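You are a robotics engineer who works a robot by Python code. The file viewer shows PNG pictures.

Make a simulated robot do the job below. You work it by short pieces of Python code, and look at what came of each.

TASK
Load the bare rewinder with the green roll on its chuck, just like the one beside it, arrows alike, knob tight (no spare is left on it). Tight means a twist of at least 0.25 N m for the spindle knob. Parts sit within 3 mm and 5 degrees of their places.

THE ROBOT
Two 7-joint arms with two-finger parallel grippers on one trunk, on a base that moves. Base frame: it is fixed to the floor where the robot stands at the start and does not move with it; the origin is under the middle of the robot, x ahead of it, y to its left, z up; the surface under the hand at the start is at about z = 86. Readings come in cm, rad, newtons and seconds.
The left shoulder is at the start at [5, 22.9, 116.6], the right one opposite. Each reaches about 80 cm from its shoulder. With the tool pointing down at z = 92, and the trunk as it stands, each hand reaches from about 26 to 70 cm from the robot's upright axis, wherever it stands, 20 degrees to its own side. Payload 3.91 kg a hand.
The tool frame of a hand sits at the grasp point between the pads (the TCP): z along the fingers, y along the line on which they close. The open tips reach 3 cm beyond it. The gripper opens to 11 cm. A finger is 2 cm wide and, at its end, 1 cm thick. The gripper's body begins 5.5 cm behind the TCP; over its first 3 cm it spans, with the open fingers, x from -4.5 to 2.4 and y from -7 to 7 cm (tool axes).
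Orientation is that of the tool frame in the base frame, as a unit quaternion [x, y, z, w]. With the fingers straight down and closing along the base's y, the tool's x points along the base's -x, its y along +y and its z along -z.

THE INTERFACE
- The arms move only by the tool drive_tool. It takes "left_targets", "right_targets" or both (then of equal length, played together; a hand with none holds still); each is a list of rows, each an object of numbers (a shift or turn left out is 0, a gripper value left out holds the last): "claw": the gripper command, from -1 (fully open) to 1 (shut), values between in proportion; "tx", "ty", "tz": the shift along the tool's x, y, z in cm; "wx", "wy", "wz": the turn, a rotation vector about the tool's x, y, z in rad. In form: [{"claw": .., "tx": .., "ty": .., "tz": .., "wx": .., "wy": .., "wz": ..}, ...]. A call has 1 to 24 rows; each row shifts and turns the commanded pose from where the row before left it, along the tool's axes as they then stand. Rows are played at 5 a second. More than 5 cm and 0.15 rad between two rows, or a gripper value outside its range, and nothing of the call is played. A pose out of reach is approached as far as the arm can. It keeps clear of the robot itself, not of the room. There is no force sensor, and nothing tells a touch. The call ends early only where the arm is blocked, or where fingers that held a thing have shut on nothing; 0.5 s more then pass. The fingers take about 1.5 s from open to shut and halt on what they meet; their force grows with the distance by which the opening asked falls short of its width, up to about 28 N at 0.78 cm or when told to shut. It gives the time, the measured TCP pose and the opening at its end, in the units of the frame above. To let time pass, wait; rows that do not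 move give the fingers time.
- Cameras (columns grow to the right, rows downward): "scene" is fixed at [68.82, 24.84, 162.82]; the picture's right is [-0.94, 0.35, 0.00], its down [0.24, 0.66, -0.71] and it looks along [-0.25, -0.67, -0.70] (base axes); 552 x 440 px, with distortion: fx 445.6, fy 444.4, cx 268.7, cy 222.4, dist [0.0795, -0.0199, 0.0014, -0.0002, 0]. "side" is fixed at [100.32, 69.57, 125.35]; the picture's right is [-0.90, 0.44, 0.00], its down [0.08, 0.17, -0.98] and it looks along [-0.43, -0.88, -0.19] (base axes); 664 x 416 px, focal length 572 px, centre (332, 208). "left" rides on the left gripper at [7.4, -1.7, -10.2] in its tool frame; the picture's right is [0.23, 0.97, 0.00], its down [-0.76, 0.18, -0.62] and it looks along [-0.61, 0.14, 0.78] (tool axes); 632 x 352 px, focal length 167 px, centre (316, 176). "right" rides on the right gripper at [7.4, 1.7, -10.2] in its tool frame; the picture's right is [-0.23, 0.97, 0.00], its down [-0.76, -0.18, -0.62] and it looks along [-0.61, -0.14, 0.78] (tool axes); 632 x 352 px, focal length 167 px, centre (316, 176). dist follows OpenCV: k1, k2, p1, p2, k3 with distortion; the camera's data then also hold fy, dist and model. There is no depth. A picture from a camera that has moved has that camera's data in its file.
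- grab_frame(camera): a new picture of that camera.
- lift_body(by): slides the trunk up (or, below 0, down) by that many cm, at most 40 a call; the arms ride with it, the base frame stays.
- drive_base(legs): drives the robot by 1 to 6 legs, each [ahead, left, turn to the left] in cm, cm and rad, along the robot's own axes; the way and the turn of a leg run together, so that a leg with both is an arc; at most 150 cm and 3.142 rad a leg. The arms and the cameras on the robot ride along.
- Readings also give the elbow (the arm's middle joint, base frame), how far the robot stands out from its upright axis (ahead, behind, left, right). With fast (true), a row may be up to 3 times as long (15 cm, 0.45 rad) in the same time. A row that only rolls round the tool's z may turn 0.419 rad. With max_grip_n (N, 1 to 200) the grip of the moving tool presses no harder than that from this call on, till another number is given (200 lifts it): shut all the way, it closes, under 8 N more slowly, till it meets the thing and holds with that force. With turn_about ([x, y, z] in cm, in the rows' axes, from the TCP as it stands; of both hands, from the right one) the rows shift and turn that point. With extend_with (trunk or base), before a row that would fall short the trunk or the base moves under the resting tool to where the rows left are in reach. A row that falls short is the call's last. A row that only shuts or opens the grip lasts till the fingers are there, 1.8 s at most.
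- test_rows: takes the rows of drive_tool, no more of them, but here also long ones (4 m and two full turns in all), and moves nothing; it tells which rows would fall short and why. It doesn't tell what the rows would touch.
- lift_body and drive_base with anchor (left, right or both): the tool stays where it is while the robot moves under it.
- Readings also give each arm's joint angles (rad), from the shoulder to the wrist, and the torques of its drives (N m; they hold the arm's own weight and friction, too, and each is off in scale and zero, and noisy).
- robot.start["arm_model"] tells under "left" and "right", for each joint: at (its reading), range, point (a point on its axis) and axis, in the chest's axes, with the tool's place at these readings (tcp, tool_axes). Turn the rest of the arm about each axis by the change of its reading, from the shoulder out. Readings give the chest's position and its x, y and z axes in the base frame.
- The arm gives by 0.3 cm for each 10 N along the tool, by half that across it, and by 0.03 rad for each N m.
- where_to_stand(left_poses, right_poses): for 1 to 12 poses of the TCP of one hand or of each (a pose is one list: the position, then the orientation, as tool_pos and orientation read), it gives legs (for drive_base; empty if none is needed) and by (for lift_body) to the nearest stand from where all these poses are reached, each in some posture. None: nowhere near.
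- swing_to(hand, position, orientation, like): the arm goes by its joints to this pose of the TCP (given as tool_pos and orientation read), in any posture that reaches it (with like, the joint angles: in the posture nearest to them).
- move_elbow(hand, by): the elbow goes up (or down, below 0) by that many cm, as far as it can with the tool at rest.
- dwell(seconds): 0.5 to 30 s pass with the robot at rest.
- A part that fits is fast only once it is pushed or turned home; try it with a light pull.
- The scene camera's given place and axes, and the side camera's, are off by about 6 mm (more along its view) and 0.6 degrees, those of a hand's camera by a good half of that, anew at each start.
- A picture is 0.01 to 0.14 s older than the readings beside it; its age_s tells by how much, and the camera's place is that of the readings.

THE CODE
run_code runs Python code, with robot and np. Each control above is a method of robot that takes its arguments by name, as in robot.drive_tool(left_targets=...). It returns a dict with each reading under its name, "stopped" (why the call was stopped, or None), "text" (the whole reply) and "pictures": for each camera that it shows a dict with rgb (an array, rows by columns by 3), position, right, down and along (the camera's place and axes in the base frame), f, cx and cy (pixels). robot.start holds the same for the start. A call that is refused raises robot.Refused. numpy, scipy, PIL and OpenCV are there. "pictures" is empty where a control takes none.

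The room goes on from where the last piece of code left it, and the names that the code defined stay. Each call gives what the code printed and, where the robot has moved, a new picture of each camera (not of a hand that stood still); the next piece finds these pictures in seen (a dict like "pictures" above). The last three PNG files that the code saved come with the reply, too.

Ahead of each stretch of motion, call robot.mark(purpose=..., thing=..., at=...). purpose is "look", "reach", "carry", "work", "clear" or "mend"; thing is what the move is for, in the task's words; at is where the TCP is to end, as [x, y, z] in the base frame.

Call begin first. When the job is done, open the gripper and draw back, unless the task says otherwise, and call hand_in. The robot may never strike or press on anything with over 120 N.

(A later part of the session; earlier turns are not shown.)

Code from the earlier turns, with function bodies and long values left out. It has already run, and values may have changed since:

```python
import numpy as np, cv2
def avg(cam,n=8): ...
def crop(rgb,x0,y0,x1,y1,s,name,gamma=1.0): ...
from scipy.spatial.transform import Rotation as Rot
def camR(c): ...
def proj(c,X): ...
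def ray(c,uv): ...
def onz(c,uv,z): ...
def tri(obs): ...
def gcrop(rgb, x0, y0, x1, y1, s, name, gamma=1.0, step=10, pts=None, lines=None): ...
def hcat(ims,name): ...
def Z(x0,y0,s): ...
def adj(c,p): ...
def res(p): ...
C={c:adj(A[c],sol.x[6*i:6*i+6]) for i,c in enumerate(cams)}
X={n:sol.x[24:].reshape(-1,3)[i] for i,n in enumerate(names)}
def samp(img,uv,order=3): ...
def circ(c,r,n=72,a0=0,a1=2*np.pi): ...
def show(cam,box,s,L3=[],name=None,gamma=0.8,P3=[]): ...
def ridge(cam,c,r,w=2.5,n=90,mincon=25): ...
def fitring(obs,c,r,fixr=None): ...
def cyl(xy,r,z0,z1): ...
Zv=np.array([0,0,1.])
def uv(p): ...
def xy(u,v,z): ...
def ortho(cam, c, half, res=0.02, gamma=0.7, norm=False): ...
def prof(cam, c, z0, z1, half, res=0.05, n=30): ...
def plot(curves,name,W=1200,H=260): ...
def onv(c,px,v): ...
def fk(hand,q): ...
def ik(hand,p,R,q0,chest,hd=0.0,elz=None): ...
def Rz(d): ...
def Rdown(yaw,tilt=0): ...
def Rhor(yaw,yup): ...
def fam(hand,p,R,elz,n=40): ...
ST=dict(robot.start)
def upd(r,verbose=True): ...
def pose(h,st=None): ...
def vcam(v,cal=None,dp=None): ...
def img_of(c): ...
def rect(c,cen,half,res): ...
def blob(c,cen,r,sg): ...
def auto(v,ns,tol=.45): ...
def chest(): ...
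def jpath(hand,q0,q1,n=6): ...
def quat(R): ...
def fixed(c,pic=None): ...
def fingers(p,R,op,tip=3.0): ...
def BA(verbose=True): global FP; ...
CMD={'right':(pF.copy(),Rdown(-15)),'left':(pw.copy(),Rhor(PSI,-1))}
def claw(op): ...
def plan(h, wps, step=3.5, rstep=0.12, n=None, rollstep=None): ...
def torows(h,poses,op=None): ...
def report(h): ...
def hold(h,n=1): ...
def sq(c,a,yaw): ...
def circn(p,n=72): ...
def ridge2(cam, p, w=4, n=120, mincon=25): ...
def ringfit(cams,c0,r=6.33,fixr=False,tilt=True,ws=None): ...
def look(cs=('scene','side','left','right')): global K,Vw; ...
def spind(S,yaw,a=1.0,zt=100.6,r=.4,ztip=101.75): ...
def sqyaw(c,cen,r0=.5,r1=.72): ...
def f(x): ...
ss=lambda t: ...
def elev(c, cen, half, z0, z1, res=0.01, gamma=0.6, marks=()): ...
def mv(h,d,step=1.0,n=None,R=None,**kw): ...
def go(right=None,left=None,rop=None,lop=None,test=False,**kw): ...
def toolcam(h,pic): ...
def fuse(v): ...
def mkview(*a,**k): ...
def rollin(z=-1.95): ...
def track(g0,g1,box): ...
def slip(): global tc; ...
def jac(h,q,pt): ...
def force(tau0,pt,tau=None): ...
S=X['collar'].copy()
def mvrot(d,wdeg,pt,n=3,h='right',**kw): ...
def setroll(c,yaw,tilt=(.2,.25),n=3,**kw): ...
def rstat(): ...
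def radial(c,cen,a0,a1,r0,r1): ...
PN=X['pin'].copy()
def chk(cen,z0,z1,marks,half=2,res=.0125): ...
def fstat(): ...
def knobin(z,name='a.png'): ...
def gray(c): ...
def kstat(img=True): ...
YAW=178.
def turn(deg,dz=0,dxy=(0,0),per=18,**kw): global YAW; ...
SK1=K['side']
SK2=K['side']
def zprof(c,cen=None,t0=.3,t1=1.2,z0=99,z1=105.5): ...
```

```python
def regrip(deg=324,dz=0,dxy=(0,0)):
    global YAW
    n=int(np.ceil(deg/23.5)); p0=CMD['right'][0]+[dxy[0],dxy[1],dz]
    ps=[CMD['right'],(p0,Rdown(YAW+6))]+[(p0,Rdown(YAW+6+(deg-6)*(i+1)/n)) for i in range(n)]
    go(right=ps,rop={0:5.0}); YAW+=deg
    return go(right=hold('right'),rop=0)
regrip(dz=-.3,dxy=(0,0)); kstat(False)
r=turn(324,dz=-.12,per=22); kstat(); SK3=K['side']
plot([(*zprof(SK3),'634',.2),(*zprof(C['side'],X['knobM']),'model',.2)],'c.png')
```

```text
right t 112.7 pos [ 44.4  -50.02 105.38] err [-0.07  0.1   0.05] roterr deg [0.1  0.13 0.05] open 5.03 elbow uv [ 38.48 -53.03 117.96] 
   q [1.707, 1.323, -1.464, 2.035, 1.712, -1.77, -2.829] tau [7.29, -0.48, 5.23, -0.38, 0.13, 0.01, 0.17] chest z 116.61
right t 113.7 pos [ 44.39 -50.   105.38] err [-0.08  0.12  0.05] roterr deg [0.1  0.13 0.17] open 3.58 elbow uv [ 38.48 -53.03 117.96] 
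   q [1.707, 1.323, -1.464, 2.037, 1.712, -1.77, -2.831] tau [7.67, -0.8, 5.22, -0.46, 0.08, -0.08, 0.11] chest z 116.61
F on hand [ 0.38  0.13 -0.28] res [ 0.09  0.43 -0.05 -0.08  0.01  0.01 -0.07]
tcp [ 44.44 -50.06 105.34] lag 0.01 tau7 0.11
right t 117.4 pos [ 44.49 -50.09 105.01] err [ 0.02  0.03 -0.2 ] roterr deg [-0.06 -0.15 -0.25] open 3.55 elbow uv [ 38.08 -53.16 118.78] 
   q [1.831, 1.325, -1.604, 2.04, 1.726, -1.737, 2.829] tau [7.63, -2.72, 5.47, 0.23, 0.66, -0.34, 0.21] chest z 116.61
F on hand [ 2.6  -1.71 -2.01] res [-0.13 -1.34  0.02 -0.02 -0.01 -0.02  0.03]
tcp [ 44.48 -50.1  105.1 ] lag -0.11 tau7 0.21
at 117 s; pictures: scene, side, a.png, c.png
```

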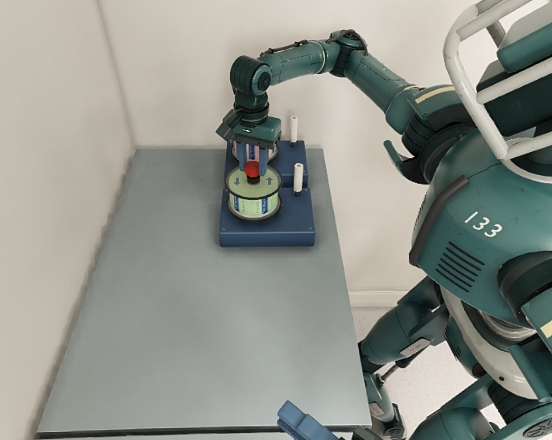

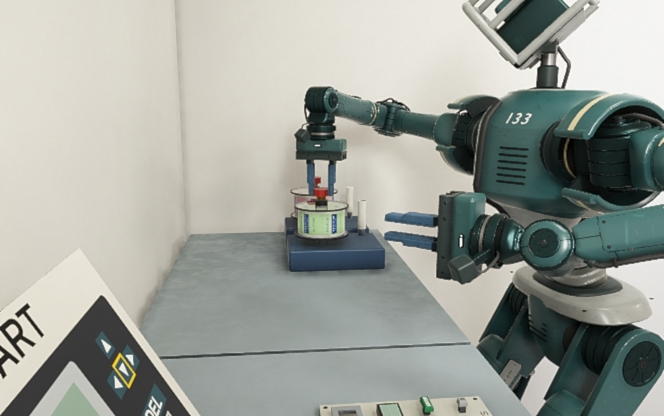

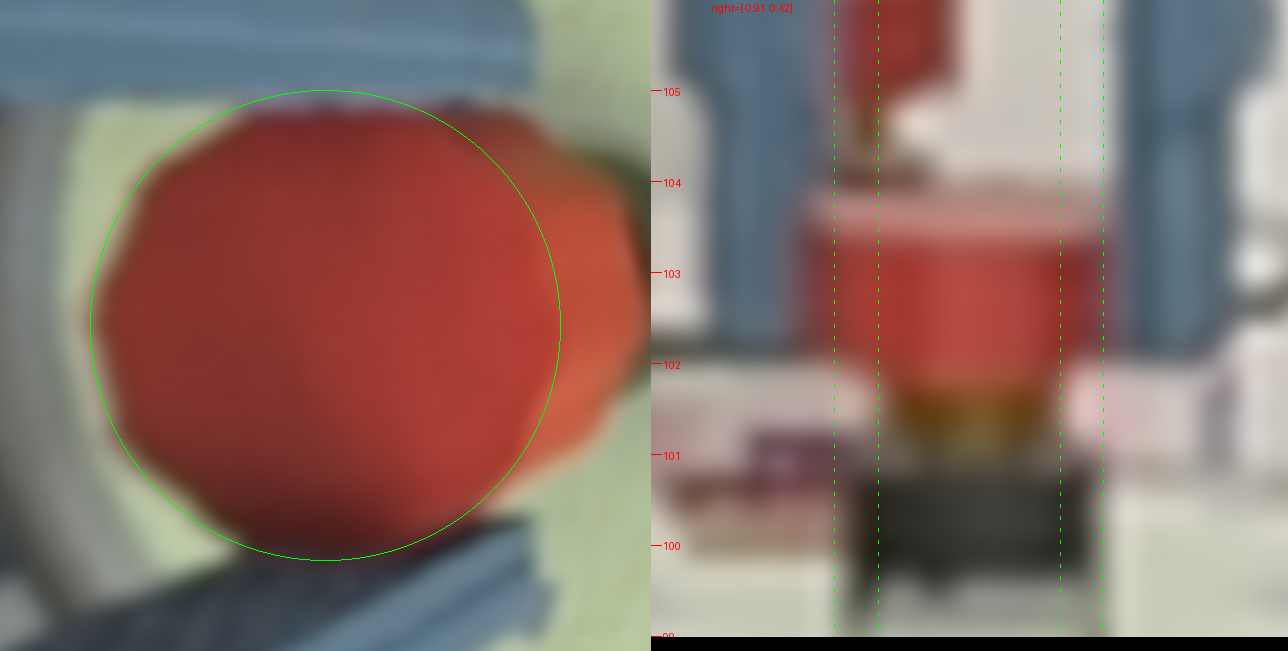

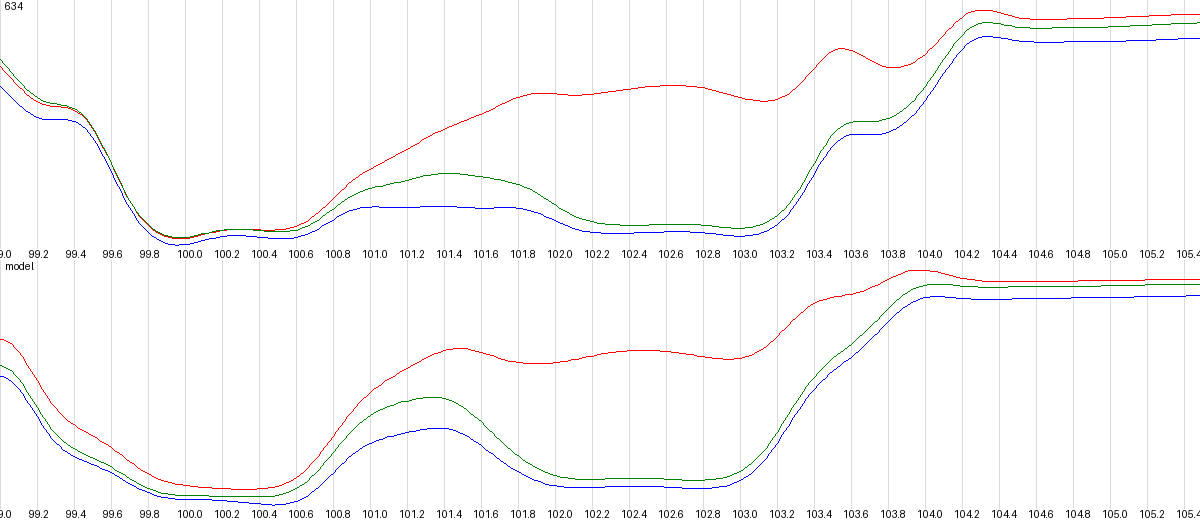

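```python
regrip(dz=-.1); kstat(False)
def yawerr(): return np.degrees(Rot.from_matrix(pose('right')[1]@CMD['right'][1].T).as_rotvec())[2]
import io,contextlib
def screw(segs):
    for dg in segs:
        with contextlib.redirect_stdout(io.StringIO()) as f: r=turn(dg,dz=-.125*dg/360,per=22)
        if 'NOTE' in f.getvalue(): print(f.getvalue()); return True
        t7=ST['right_joint torques'][6]; print('yaw',YAW,'q7',ST['right_joint angles'][6],'tau7',t7,'yawerr %.2f'%yawerr(),'open',ST['right_opening'],'z',ST['right_tool_pos'][2])
        if t7>.33 or yawerr()>.7: return True
    return False
print(screw([108,54,54,54,54])); kstat()
plot([(*zprof(K['side']),'now',.2),(*zprof(C['side'],X['knobM']),'model',.2)],'c.png')
```

```text
right t 121.3 pos [ 44.2  -49.89 105.05] err [-0.27  0.23 -0.06] roterr deg [ 0.01 -0.11 -0.29] open 4.96 elbow uv [ 37.95 -53.17 118.03] 
   q [1.712, 1.332, -1.475, 2.047, 1.709, -1.761, -2.822] tau [7.54, -1.5, 5.25, -0.79, 0.15, -0.16, 0.14] chest z 116.66
right t 122.4 pos [ 44.21 -49.92 105.05] err [-0.26  0.2  -0.06] roterr deg [-0.11 -0.01 -0.29] open 3.57 elbow uv [ 37.95 -53.51 117.93] 
   q [1.712, 1.33, -1.475, 2.047, 1.707, -1.765, -2.822] tau [7.52, -2.38, 5.27, 0.04, 0.37, 0.24, 0.19] chest z 116.66
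F on hand [-0.21 -1.83  0.09] res [ 0.04 -0.52 -0.01  0.05 -0.01 -0.01  0.01]
tcp [ 44.21 -49.97 105.08] lag -0.03 tau7 0.19
yaw 84.0 q7 -0.929 tau7 0.21 yawerr -0.49 open 3.57 z 104.99
yaw 30.0 q7 0.002 tau7 0.17 yawerr -0.20 open 3.57 z 105.0
yaw -24.0 q7 0.944 tau7 0.18 yawerr -0.24 open 3.57 z 105.05
yaw -78.0 q7 1.888 tau7 0.2 yawerr -0.39 open 3.57 z 104.92
yaw -132.0 q7 2.829 tau7 0.16 yawerr -0.20 open 3.57 z 104.96
False
F on hand [ 0.43 -2.48 -0.3 ] res [-0.4  -0.79  0.16 -0.   -0.01 -0.02 -0.02]
tcp [ 44.4  -50.18 104.9 ] lag -0.10 tau7 0.16
at 129 s; pictures: scene, side, a.png, c.png
```

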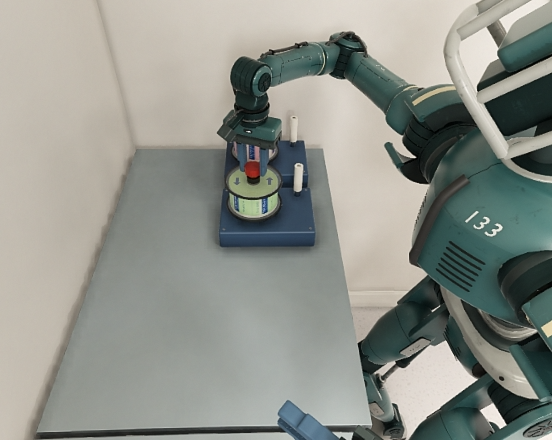

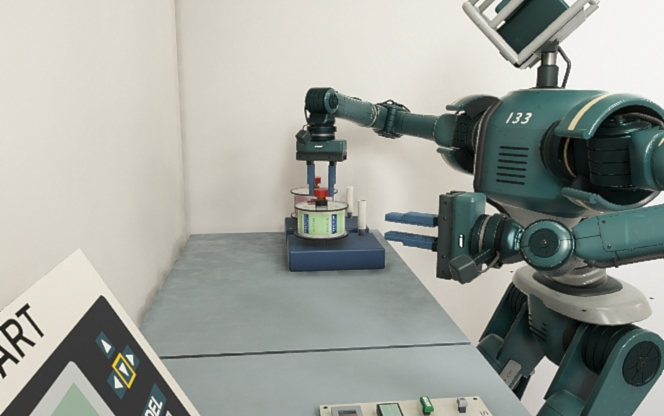

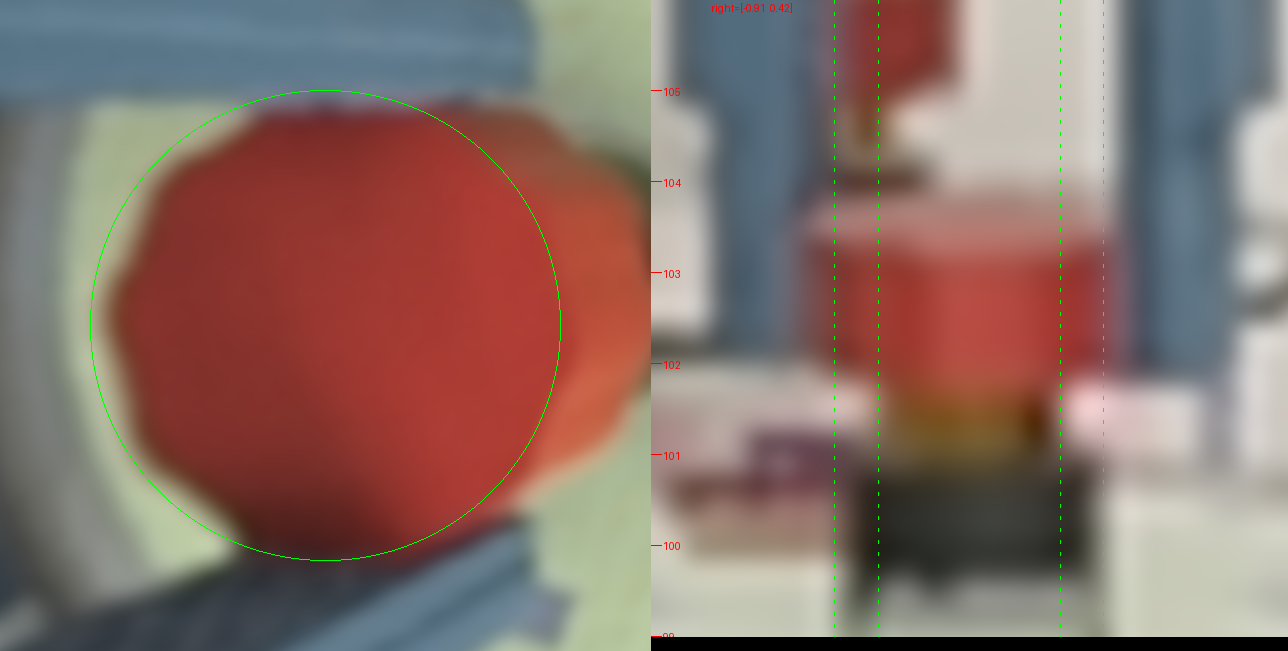

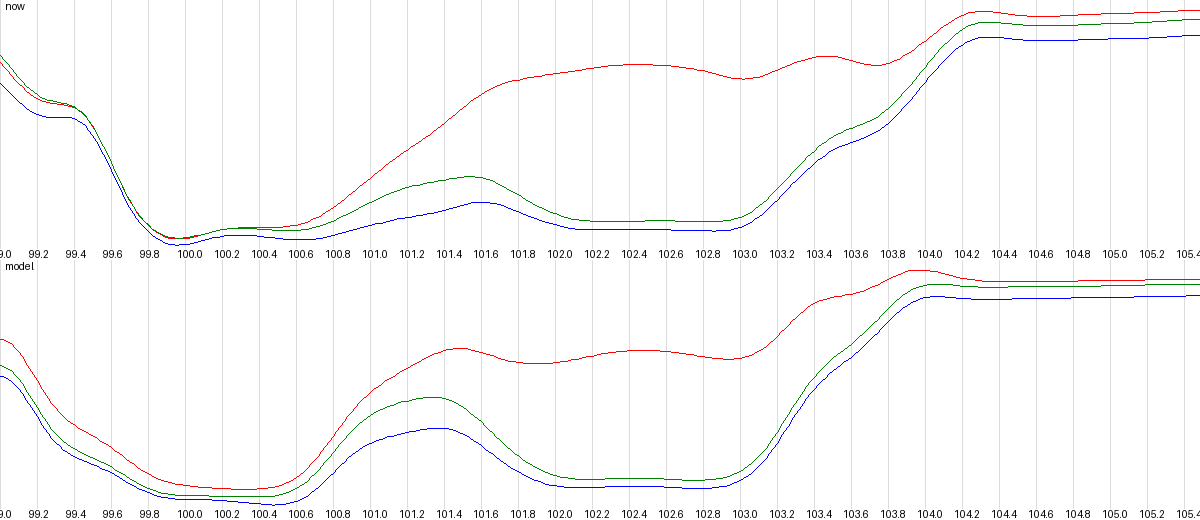

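```python
regrip(dz=-.03,dxy=(.15,-.08)); kstat(False)
print(screw([30]*10)); kstat()
```

```text
right t 132.6 pos [ 44.46 -50.11 104.89] err [-0.16  0.09 -0.08] roterr deg [ 0.24 -0.09 -0.18] open 4.96 elbow uv [ 38.15 -53.13 118.16] 
   q [1.717, 1.326, -1.484, 2.033, 1.71, -1.758, -2.833] tau [7.25, -1.51, 5.16, -0.22, 0.03, -0.14, 0.18] chest z 116.54
right t 133.7 pos [ 44.59 -50.19 104.94] err [-0.03  0.01 -0.03] roterr deg [ 0.34  0.04 -0.18] open 3.6 elbow uv [ 38.15 -53.13 118.16] 
   q [1.716, 1.325, -1.484, 2.035, 1.712, -1.758, -2.829] tau [7.51, -0.55, 5.58, -1.86, -0.58, -0.13, 0.19] chest z 116.47
F on hand [-1.03  3.   -0.51] res [-0.45  0.15  0.07 -0.66  0.07  0.    0.01]
tcp [ 44.54 -50.15 104.96] lag -0.01 tau7 0.19
yaw 162.0 q7 -2.311 tau7 0.18 yawerr -0.06 open 3.6 z 104.93
yaw 132.0 q7 -1.784 tau7 0.19 yawerr -0.05 open 3.6 z 104.92
yaw 102.0 q7 -1.255 tau7 0.17 yawerr -0.39 open 3.6 z 104.91
yaw 72.0 q7 -0.733 tau7 0.22 yawerr -0.23 open 3.6 z 104.9
yaw 42.0 q7 -0.206 tau7 0.16 yawerr -0.27 open 3.6 z 104.89
yaw 12.0 q7 0.316 tau7 0.17 yawerr -0.41 open 3.6 z 104.9
yaw -18.0 q7 0.838 tau7 0.19 yawerr -0.30 open 3.6 z 104.89
yaw -48.0 q7 1.363 tau7 0.2 yawerr -0.16 open 3.6 z 104.88
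yaw -78.0 q7 1.887 tau7 0.19 yawerr -0.23 open 3.6 z 104.87
yaw -108.0 q7 2.41 tau7 0.21 yawerr -0.23 open 3.6 z 104.86
False
F on hand [-1.23  1.26 -0.05] res [-0.46 -0.6   0.09 -0.48  0.04 -0.01  0.03]
tcp [ 44.51 -49.95 104.84] lag -0.02 tau7 0.21
at 143 s; pictures: scene, right, side, a.png
```

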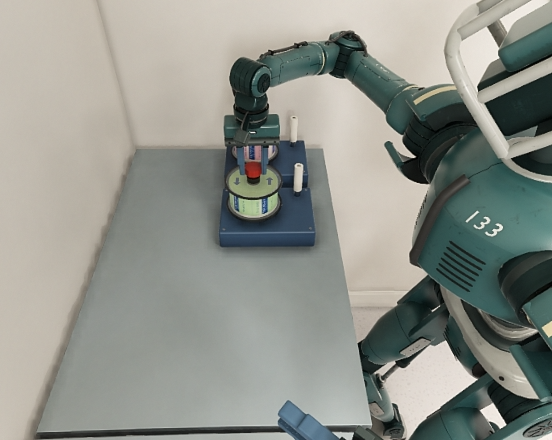

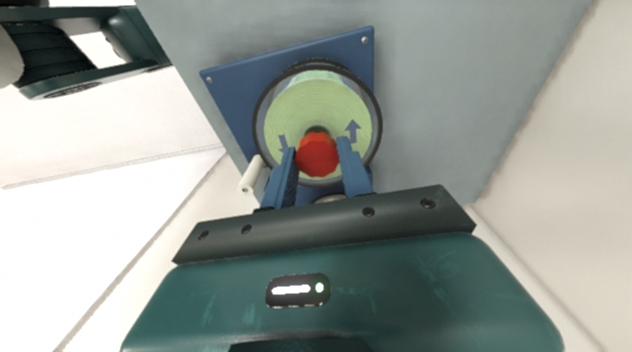

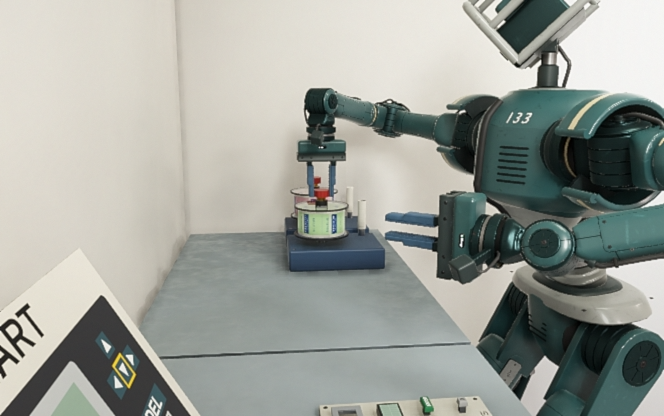

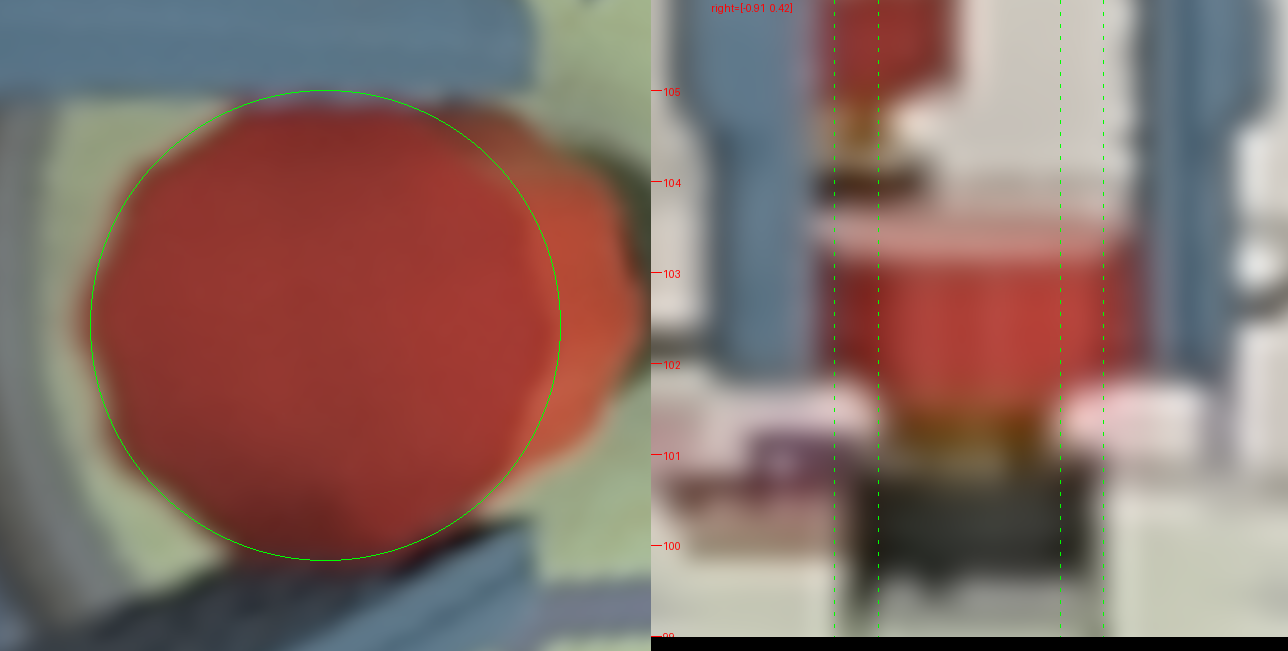

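```python
SK5=K['side']
done=screw([24])
if not done:
    regrip(dz=-.03,dxy=(-.04,.02)); done=screw([40]*8)
print(done); kstat()
plot([(*zprof(SK5),'3.5 turns',.2),(*zprof(K['side']),'now',.2),(*zprof(C['side'],X['knobM']),'model',.2)],'c.png')
```

```text
yaw -132.0 q7 2.826 tau7 0.2 yawerr -0.10 open 3.6 z 104.85
right t 148.1 pos [ 44.42 -50.02 104.76] err [-0.16  0.16 -0.06] roterr deg [-0.11 -0.01 -0.41] open 5.04 elbow uv [ 38.02 -52.78 118.13] 
   q [1.696, 1.325, -1.471, 2.04, 1.698, -1.756, -2.822] tau [7.28, -0.84, 5.3, -0.58, 0.1, -0.08, 0.08] chest z 116.65
right t 149.2 pos [ 44.43 -50.05 104.78] err [-0.15  0.13 -0.04] roterr deg [-0.11 -0.01 -0.29] open 3.63 elbow uv [ 38.02 -52.78 118.13] 
   q [1.695, 1.325, -1.47, 2.042, 1.698, -1.754, -2.826] tau [7.54, -0.9, 5.4, -0.51, 0.08, -0.09, 0.14] chest z 116.65
yaw 152.0 q7 -2.122 tau7 0.19 yawerr -0.35 open 3.63 z 104.76
yaw 112.0 q7 -1.429 tau7 0.21 yawerr -0.24 open 3.63 z 104.75
yaw 72.0 q7 -0.731 tau7 0.2 yawerr -0.39 open 3.63 z 104.73
yaw 32.0 q7 -0.038 tau7 0.27 yawerr 0.05 open 3.63 z 104.58
yaw -8.0 q7 0.653 tau7 0.61 yawerr 0.55 open 3.58 z 104.63
True
F on hand [-0.33  2.29 -0.54] res [-0.43  0.71  0.09 -0.56  0.06  0.01  0.43]
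tcp [ 44.41 -50.08 104.69] lag -0.07 tau7 0.61
at 154 s; pictures: scene, right, side, a.png, c.png
```

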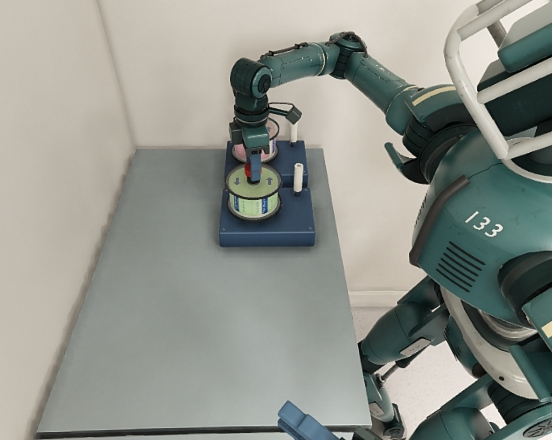

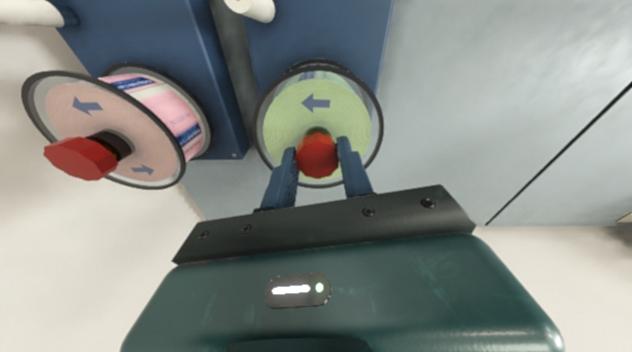

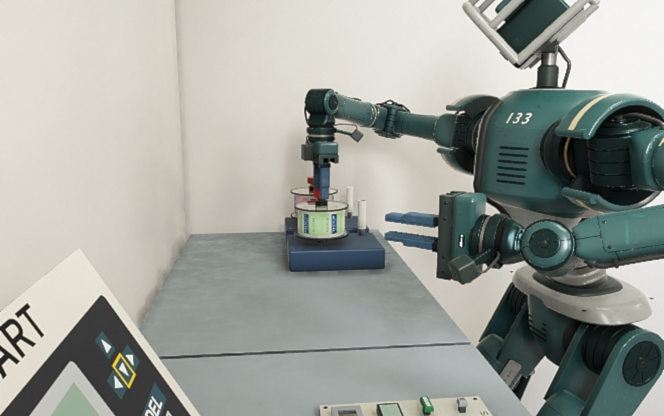

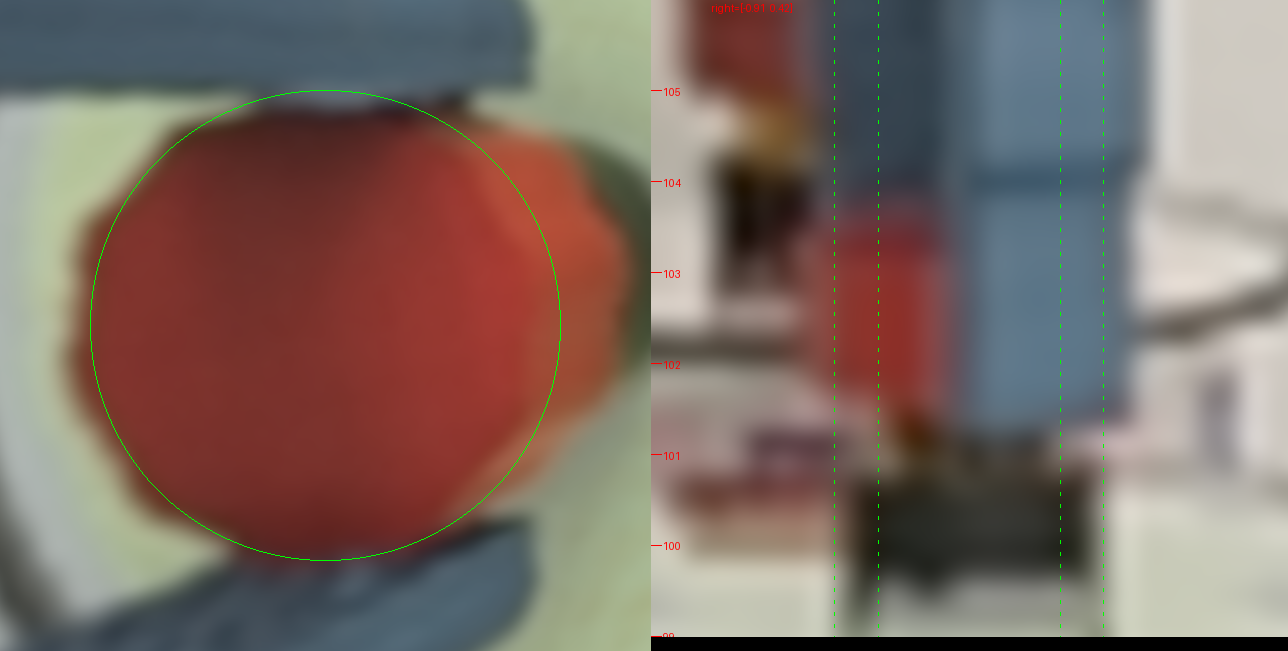

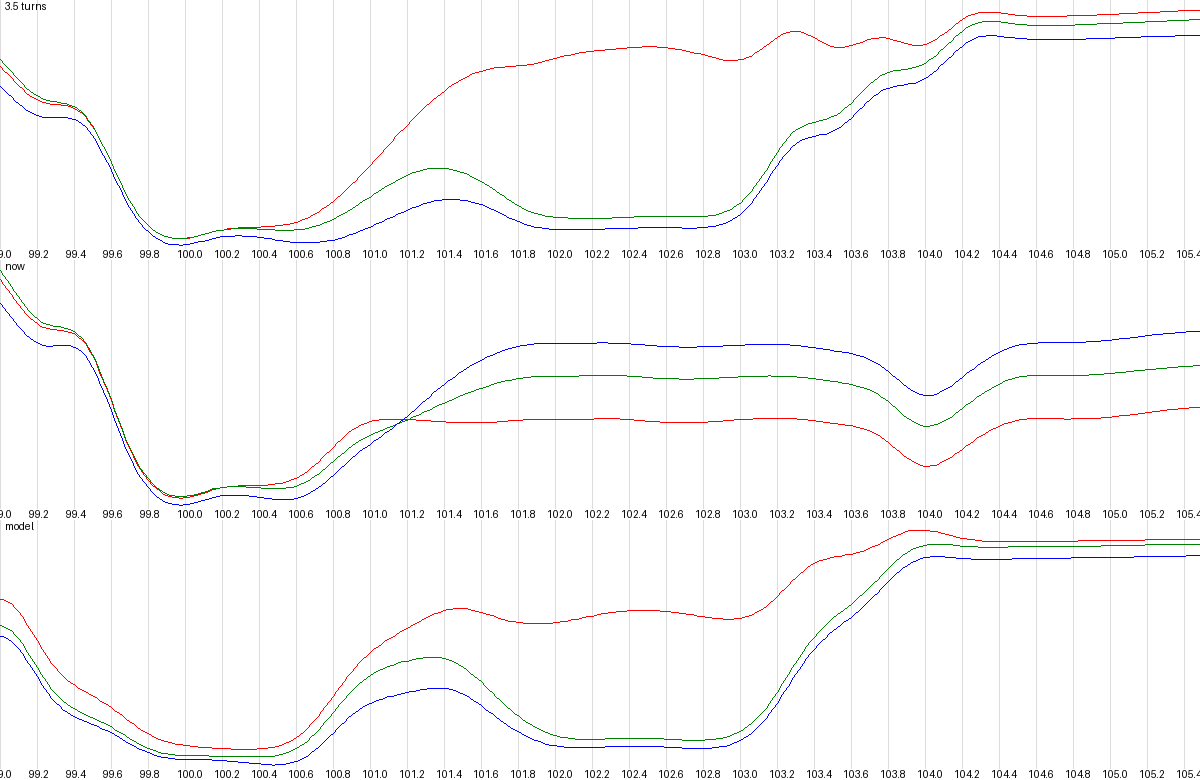

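```python
p0,R_=CMD['right']; pe=xy(50,-27,113)
robot.mark(purpose='clear',thing='spindle knob',at=pe.tolist())
r=go(right=hold('right'),rop=6)
pr=plan('right',[(p0+[0,0,4.5],R_),(pe,R_)],step=2.5)
r=go(right=pr,left=hold('left',len(pr)),rop=11,lop=11)
look(('right','scene','side'))
for nm,c in(('new',S),('model',X['knobM'])):
    print(nm); ringfit([K['scene'],K['side']],np.r_[c[:2],99.65],ws=2.5); ringfit([K['side']],np.r_[c[:2],93.0],r=6.28,fixr=True,tilt=False,ws=2.5)
print(blob(K['right'],np.r_[PN[:2],99.87],.7,-1),blob(K['scene'],np.r_[PN[:2],99.87],.7,-1),PN)
hcat([elev(K['side'],S,13,90,106,res=.035,gamma=.8),elev(C['side'],X['knobM'],13,90,106,res=.035,gamma=.8)],'a.png')
gcrop(img_of(K['scene']),210,100,325,255,7,'b.png',.8)
gcrop(img_of(K['right']),110,50,400,210,5,'c.png',.8)
```

```text
right t 155.0 pos [ 44.43 -50.1  104.63] err [-0.15  0.08 -0.13] roterr deg [ 0.11 -0.12 -0.26] open 6.0 elbow uv [ 37.9  -53.11 118.36] 
   q [1.759, 1.33, -1.539, 2.044, 1.709, -1.738, 0.661] tau [7.53, -1.03, 5.18, -0.62, 0.14, -0.08, 0.16] chest z 116.51
right t 157.1 pos [ 37.83 -41.95 113.04] err [-0.11  0.35  0.04] roterr deg [-0.02 -0.34 -0.15] open 10.99 elbow uv [ 38.65 -52.53 120.92] 
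   q [1.977, 1.271, -1.395, 2.272, 2.044, -1.908, 1.031] tau [5.75, -2.19, 4.06, -2.12, 0.22, -0.02, 0.1] chest z 116.48
left t 157.1 pos [ 57.57   5.49 107.24] err [ 0.18 -0.48  0.24] roterr deg [ 0.2  -0.11 -0.  ] open 11.01 elbow uv [ 12.79  50.45 116.24] 
   q [1.36, 1.688, -1.759, 2.354, -2.279, -0.323, 1.984] tau [3.95, 3.54, 4.53, 1.93, 0.07, -1.04, -0.03] chest z 116.48
new
ring [ 44.34 -50.14  99.65   6.34] tilt deg [-0.75  0.34] rms 0.27 [57, 83]
ring [ 45.37 -47.95  93.57   6.28] tilt deg [ 0. -0.] rms 0.11 [14]
model
ring [ 37.25 -69.92  99.58   6.29] tilt deg [-0.39  0.03] rms 0.15 [102, 73]
ring [ 34.58 -76.61  91.5    6.28] tilt deg [-0.  0.] rms 0.58 [60]
(array([241.45, 104.02]), array([ 32.8 , -51.1 ,  99.87])) (array([301.1 , 165.85]), array([ 32.4 , -50.89,  99.87])) [ 32.87 -51.12  99.49]
at 157 s; pictures: scene, right, left, side, a.png, b.png, c.png
```

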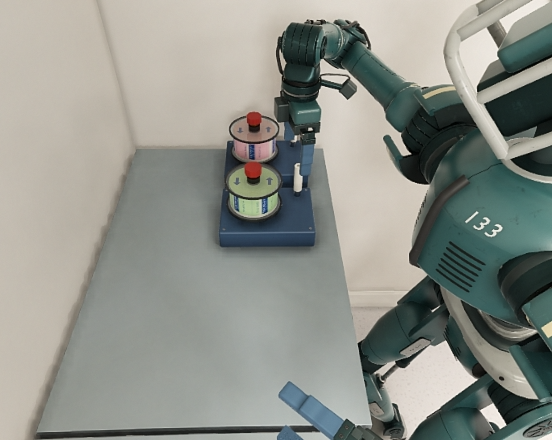

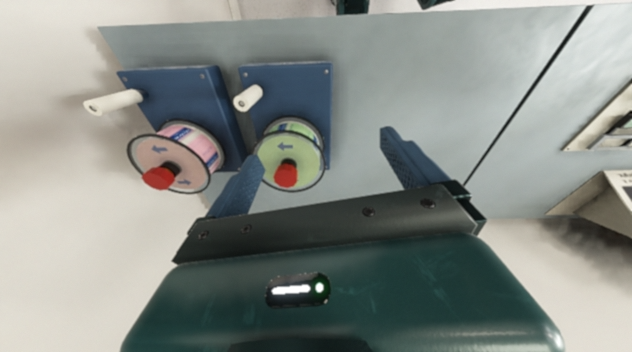

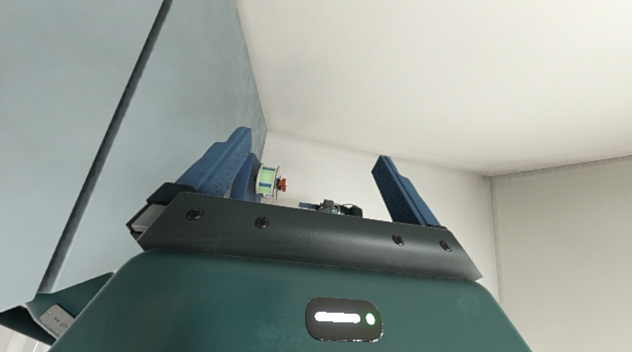

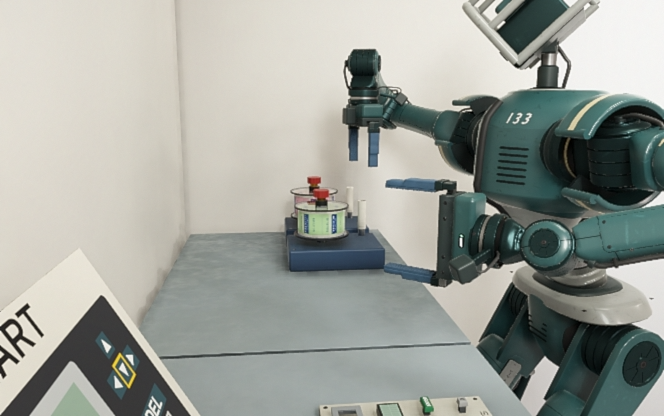

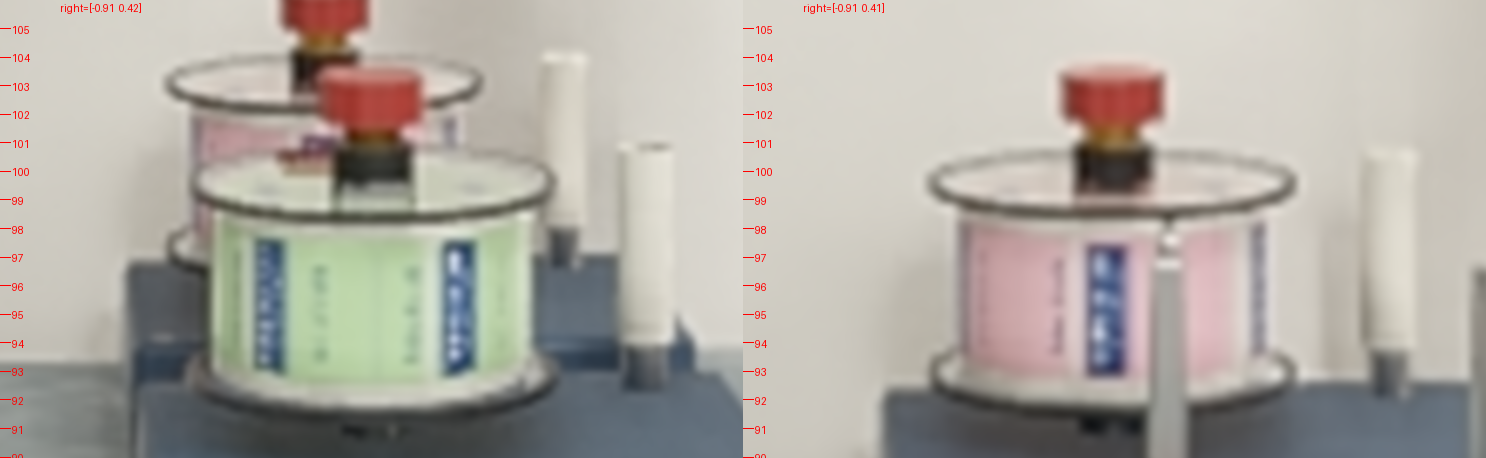

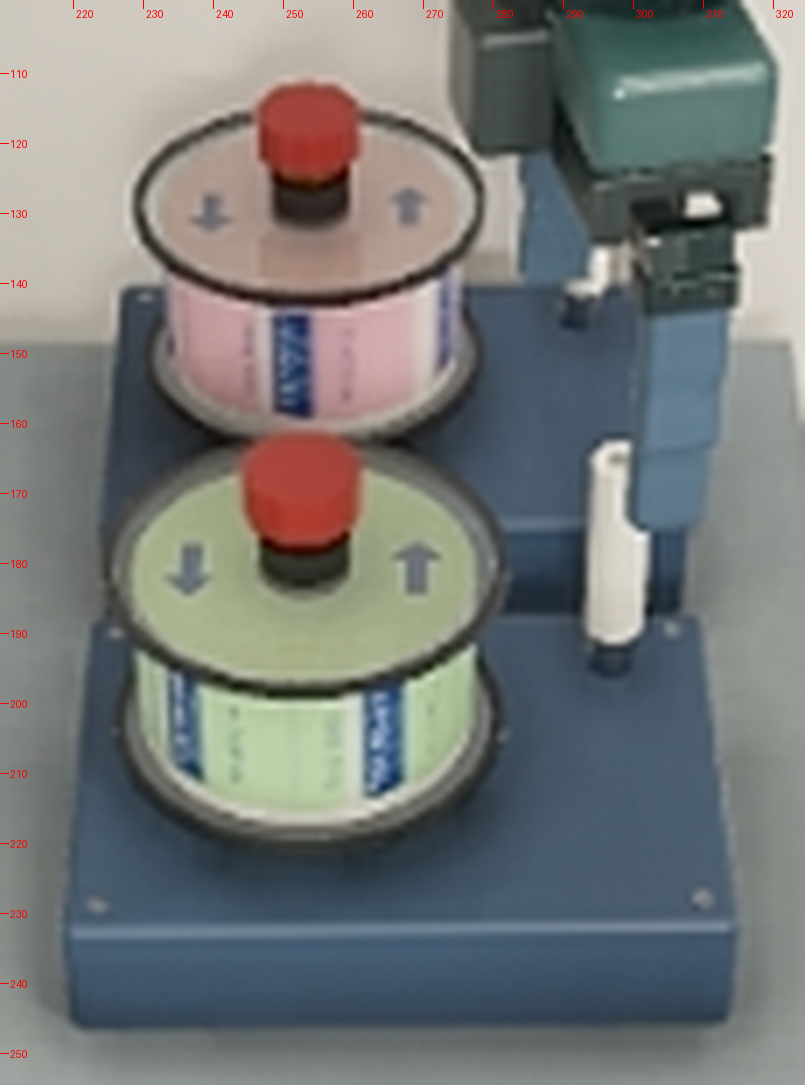

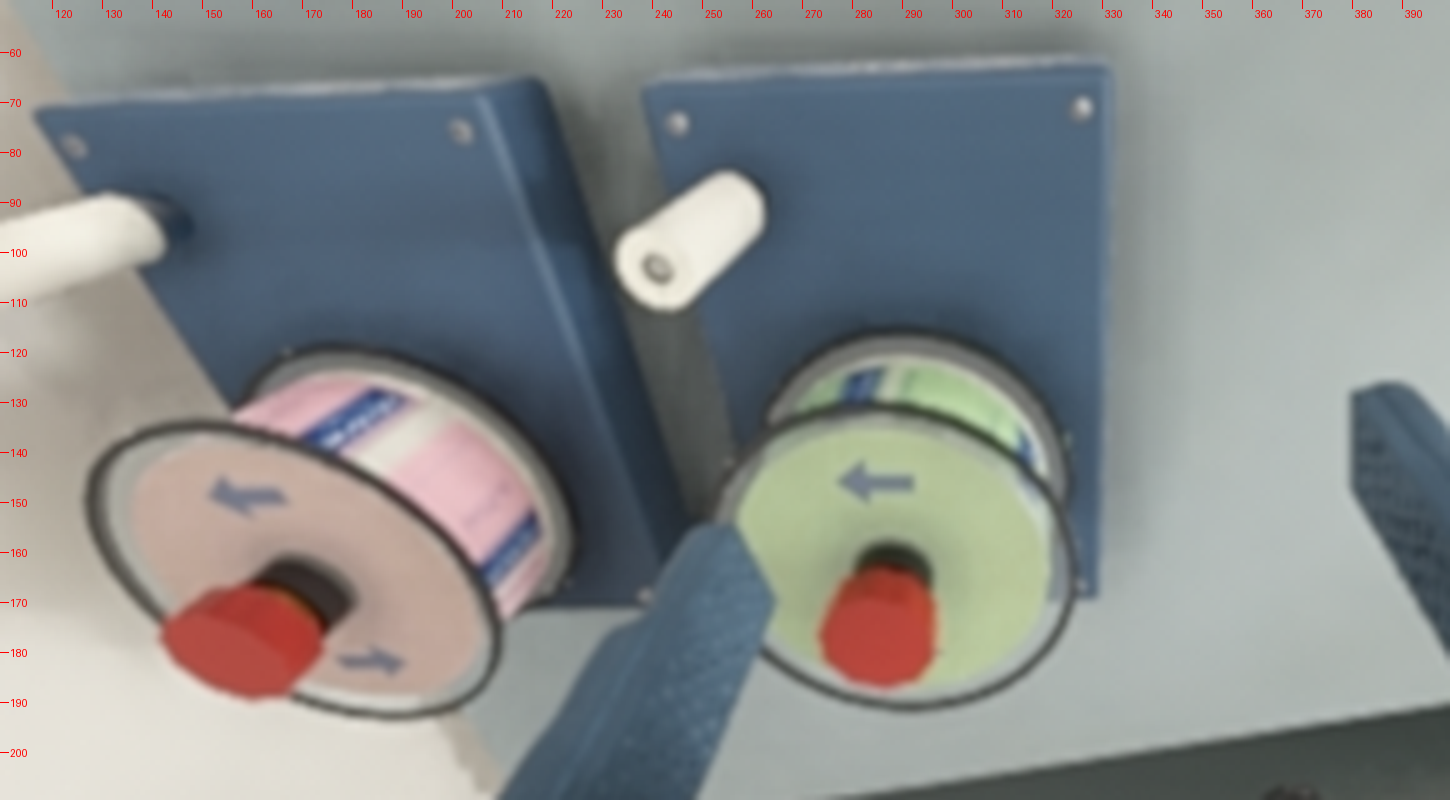

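Request:
hand_in()

```text
Handed in.
```

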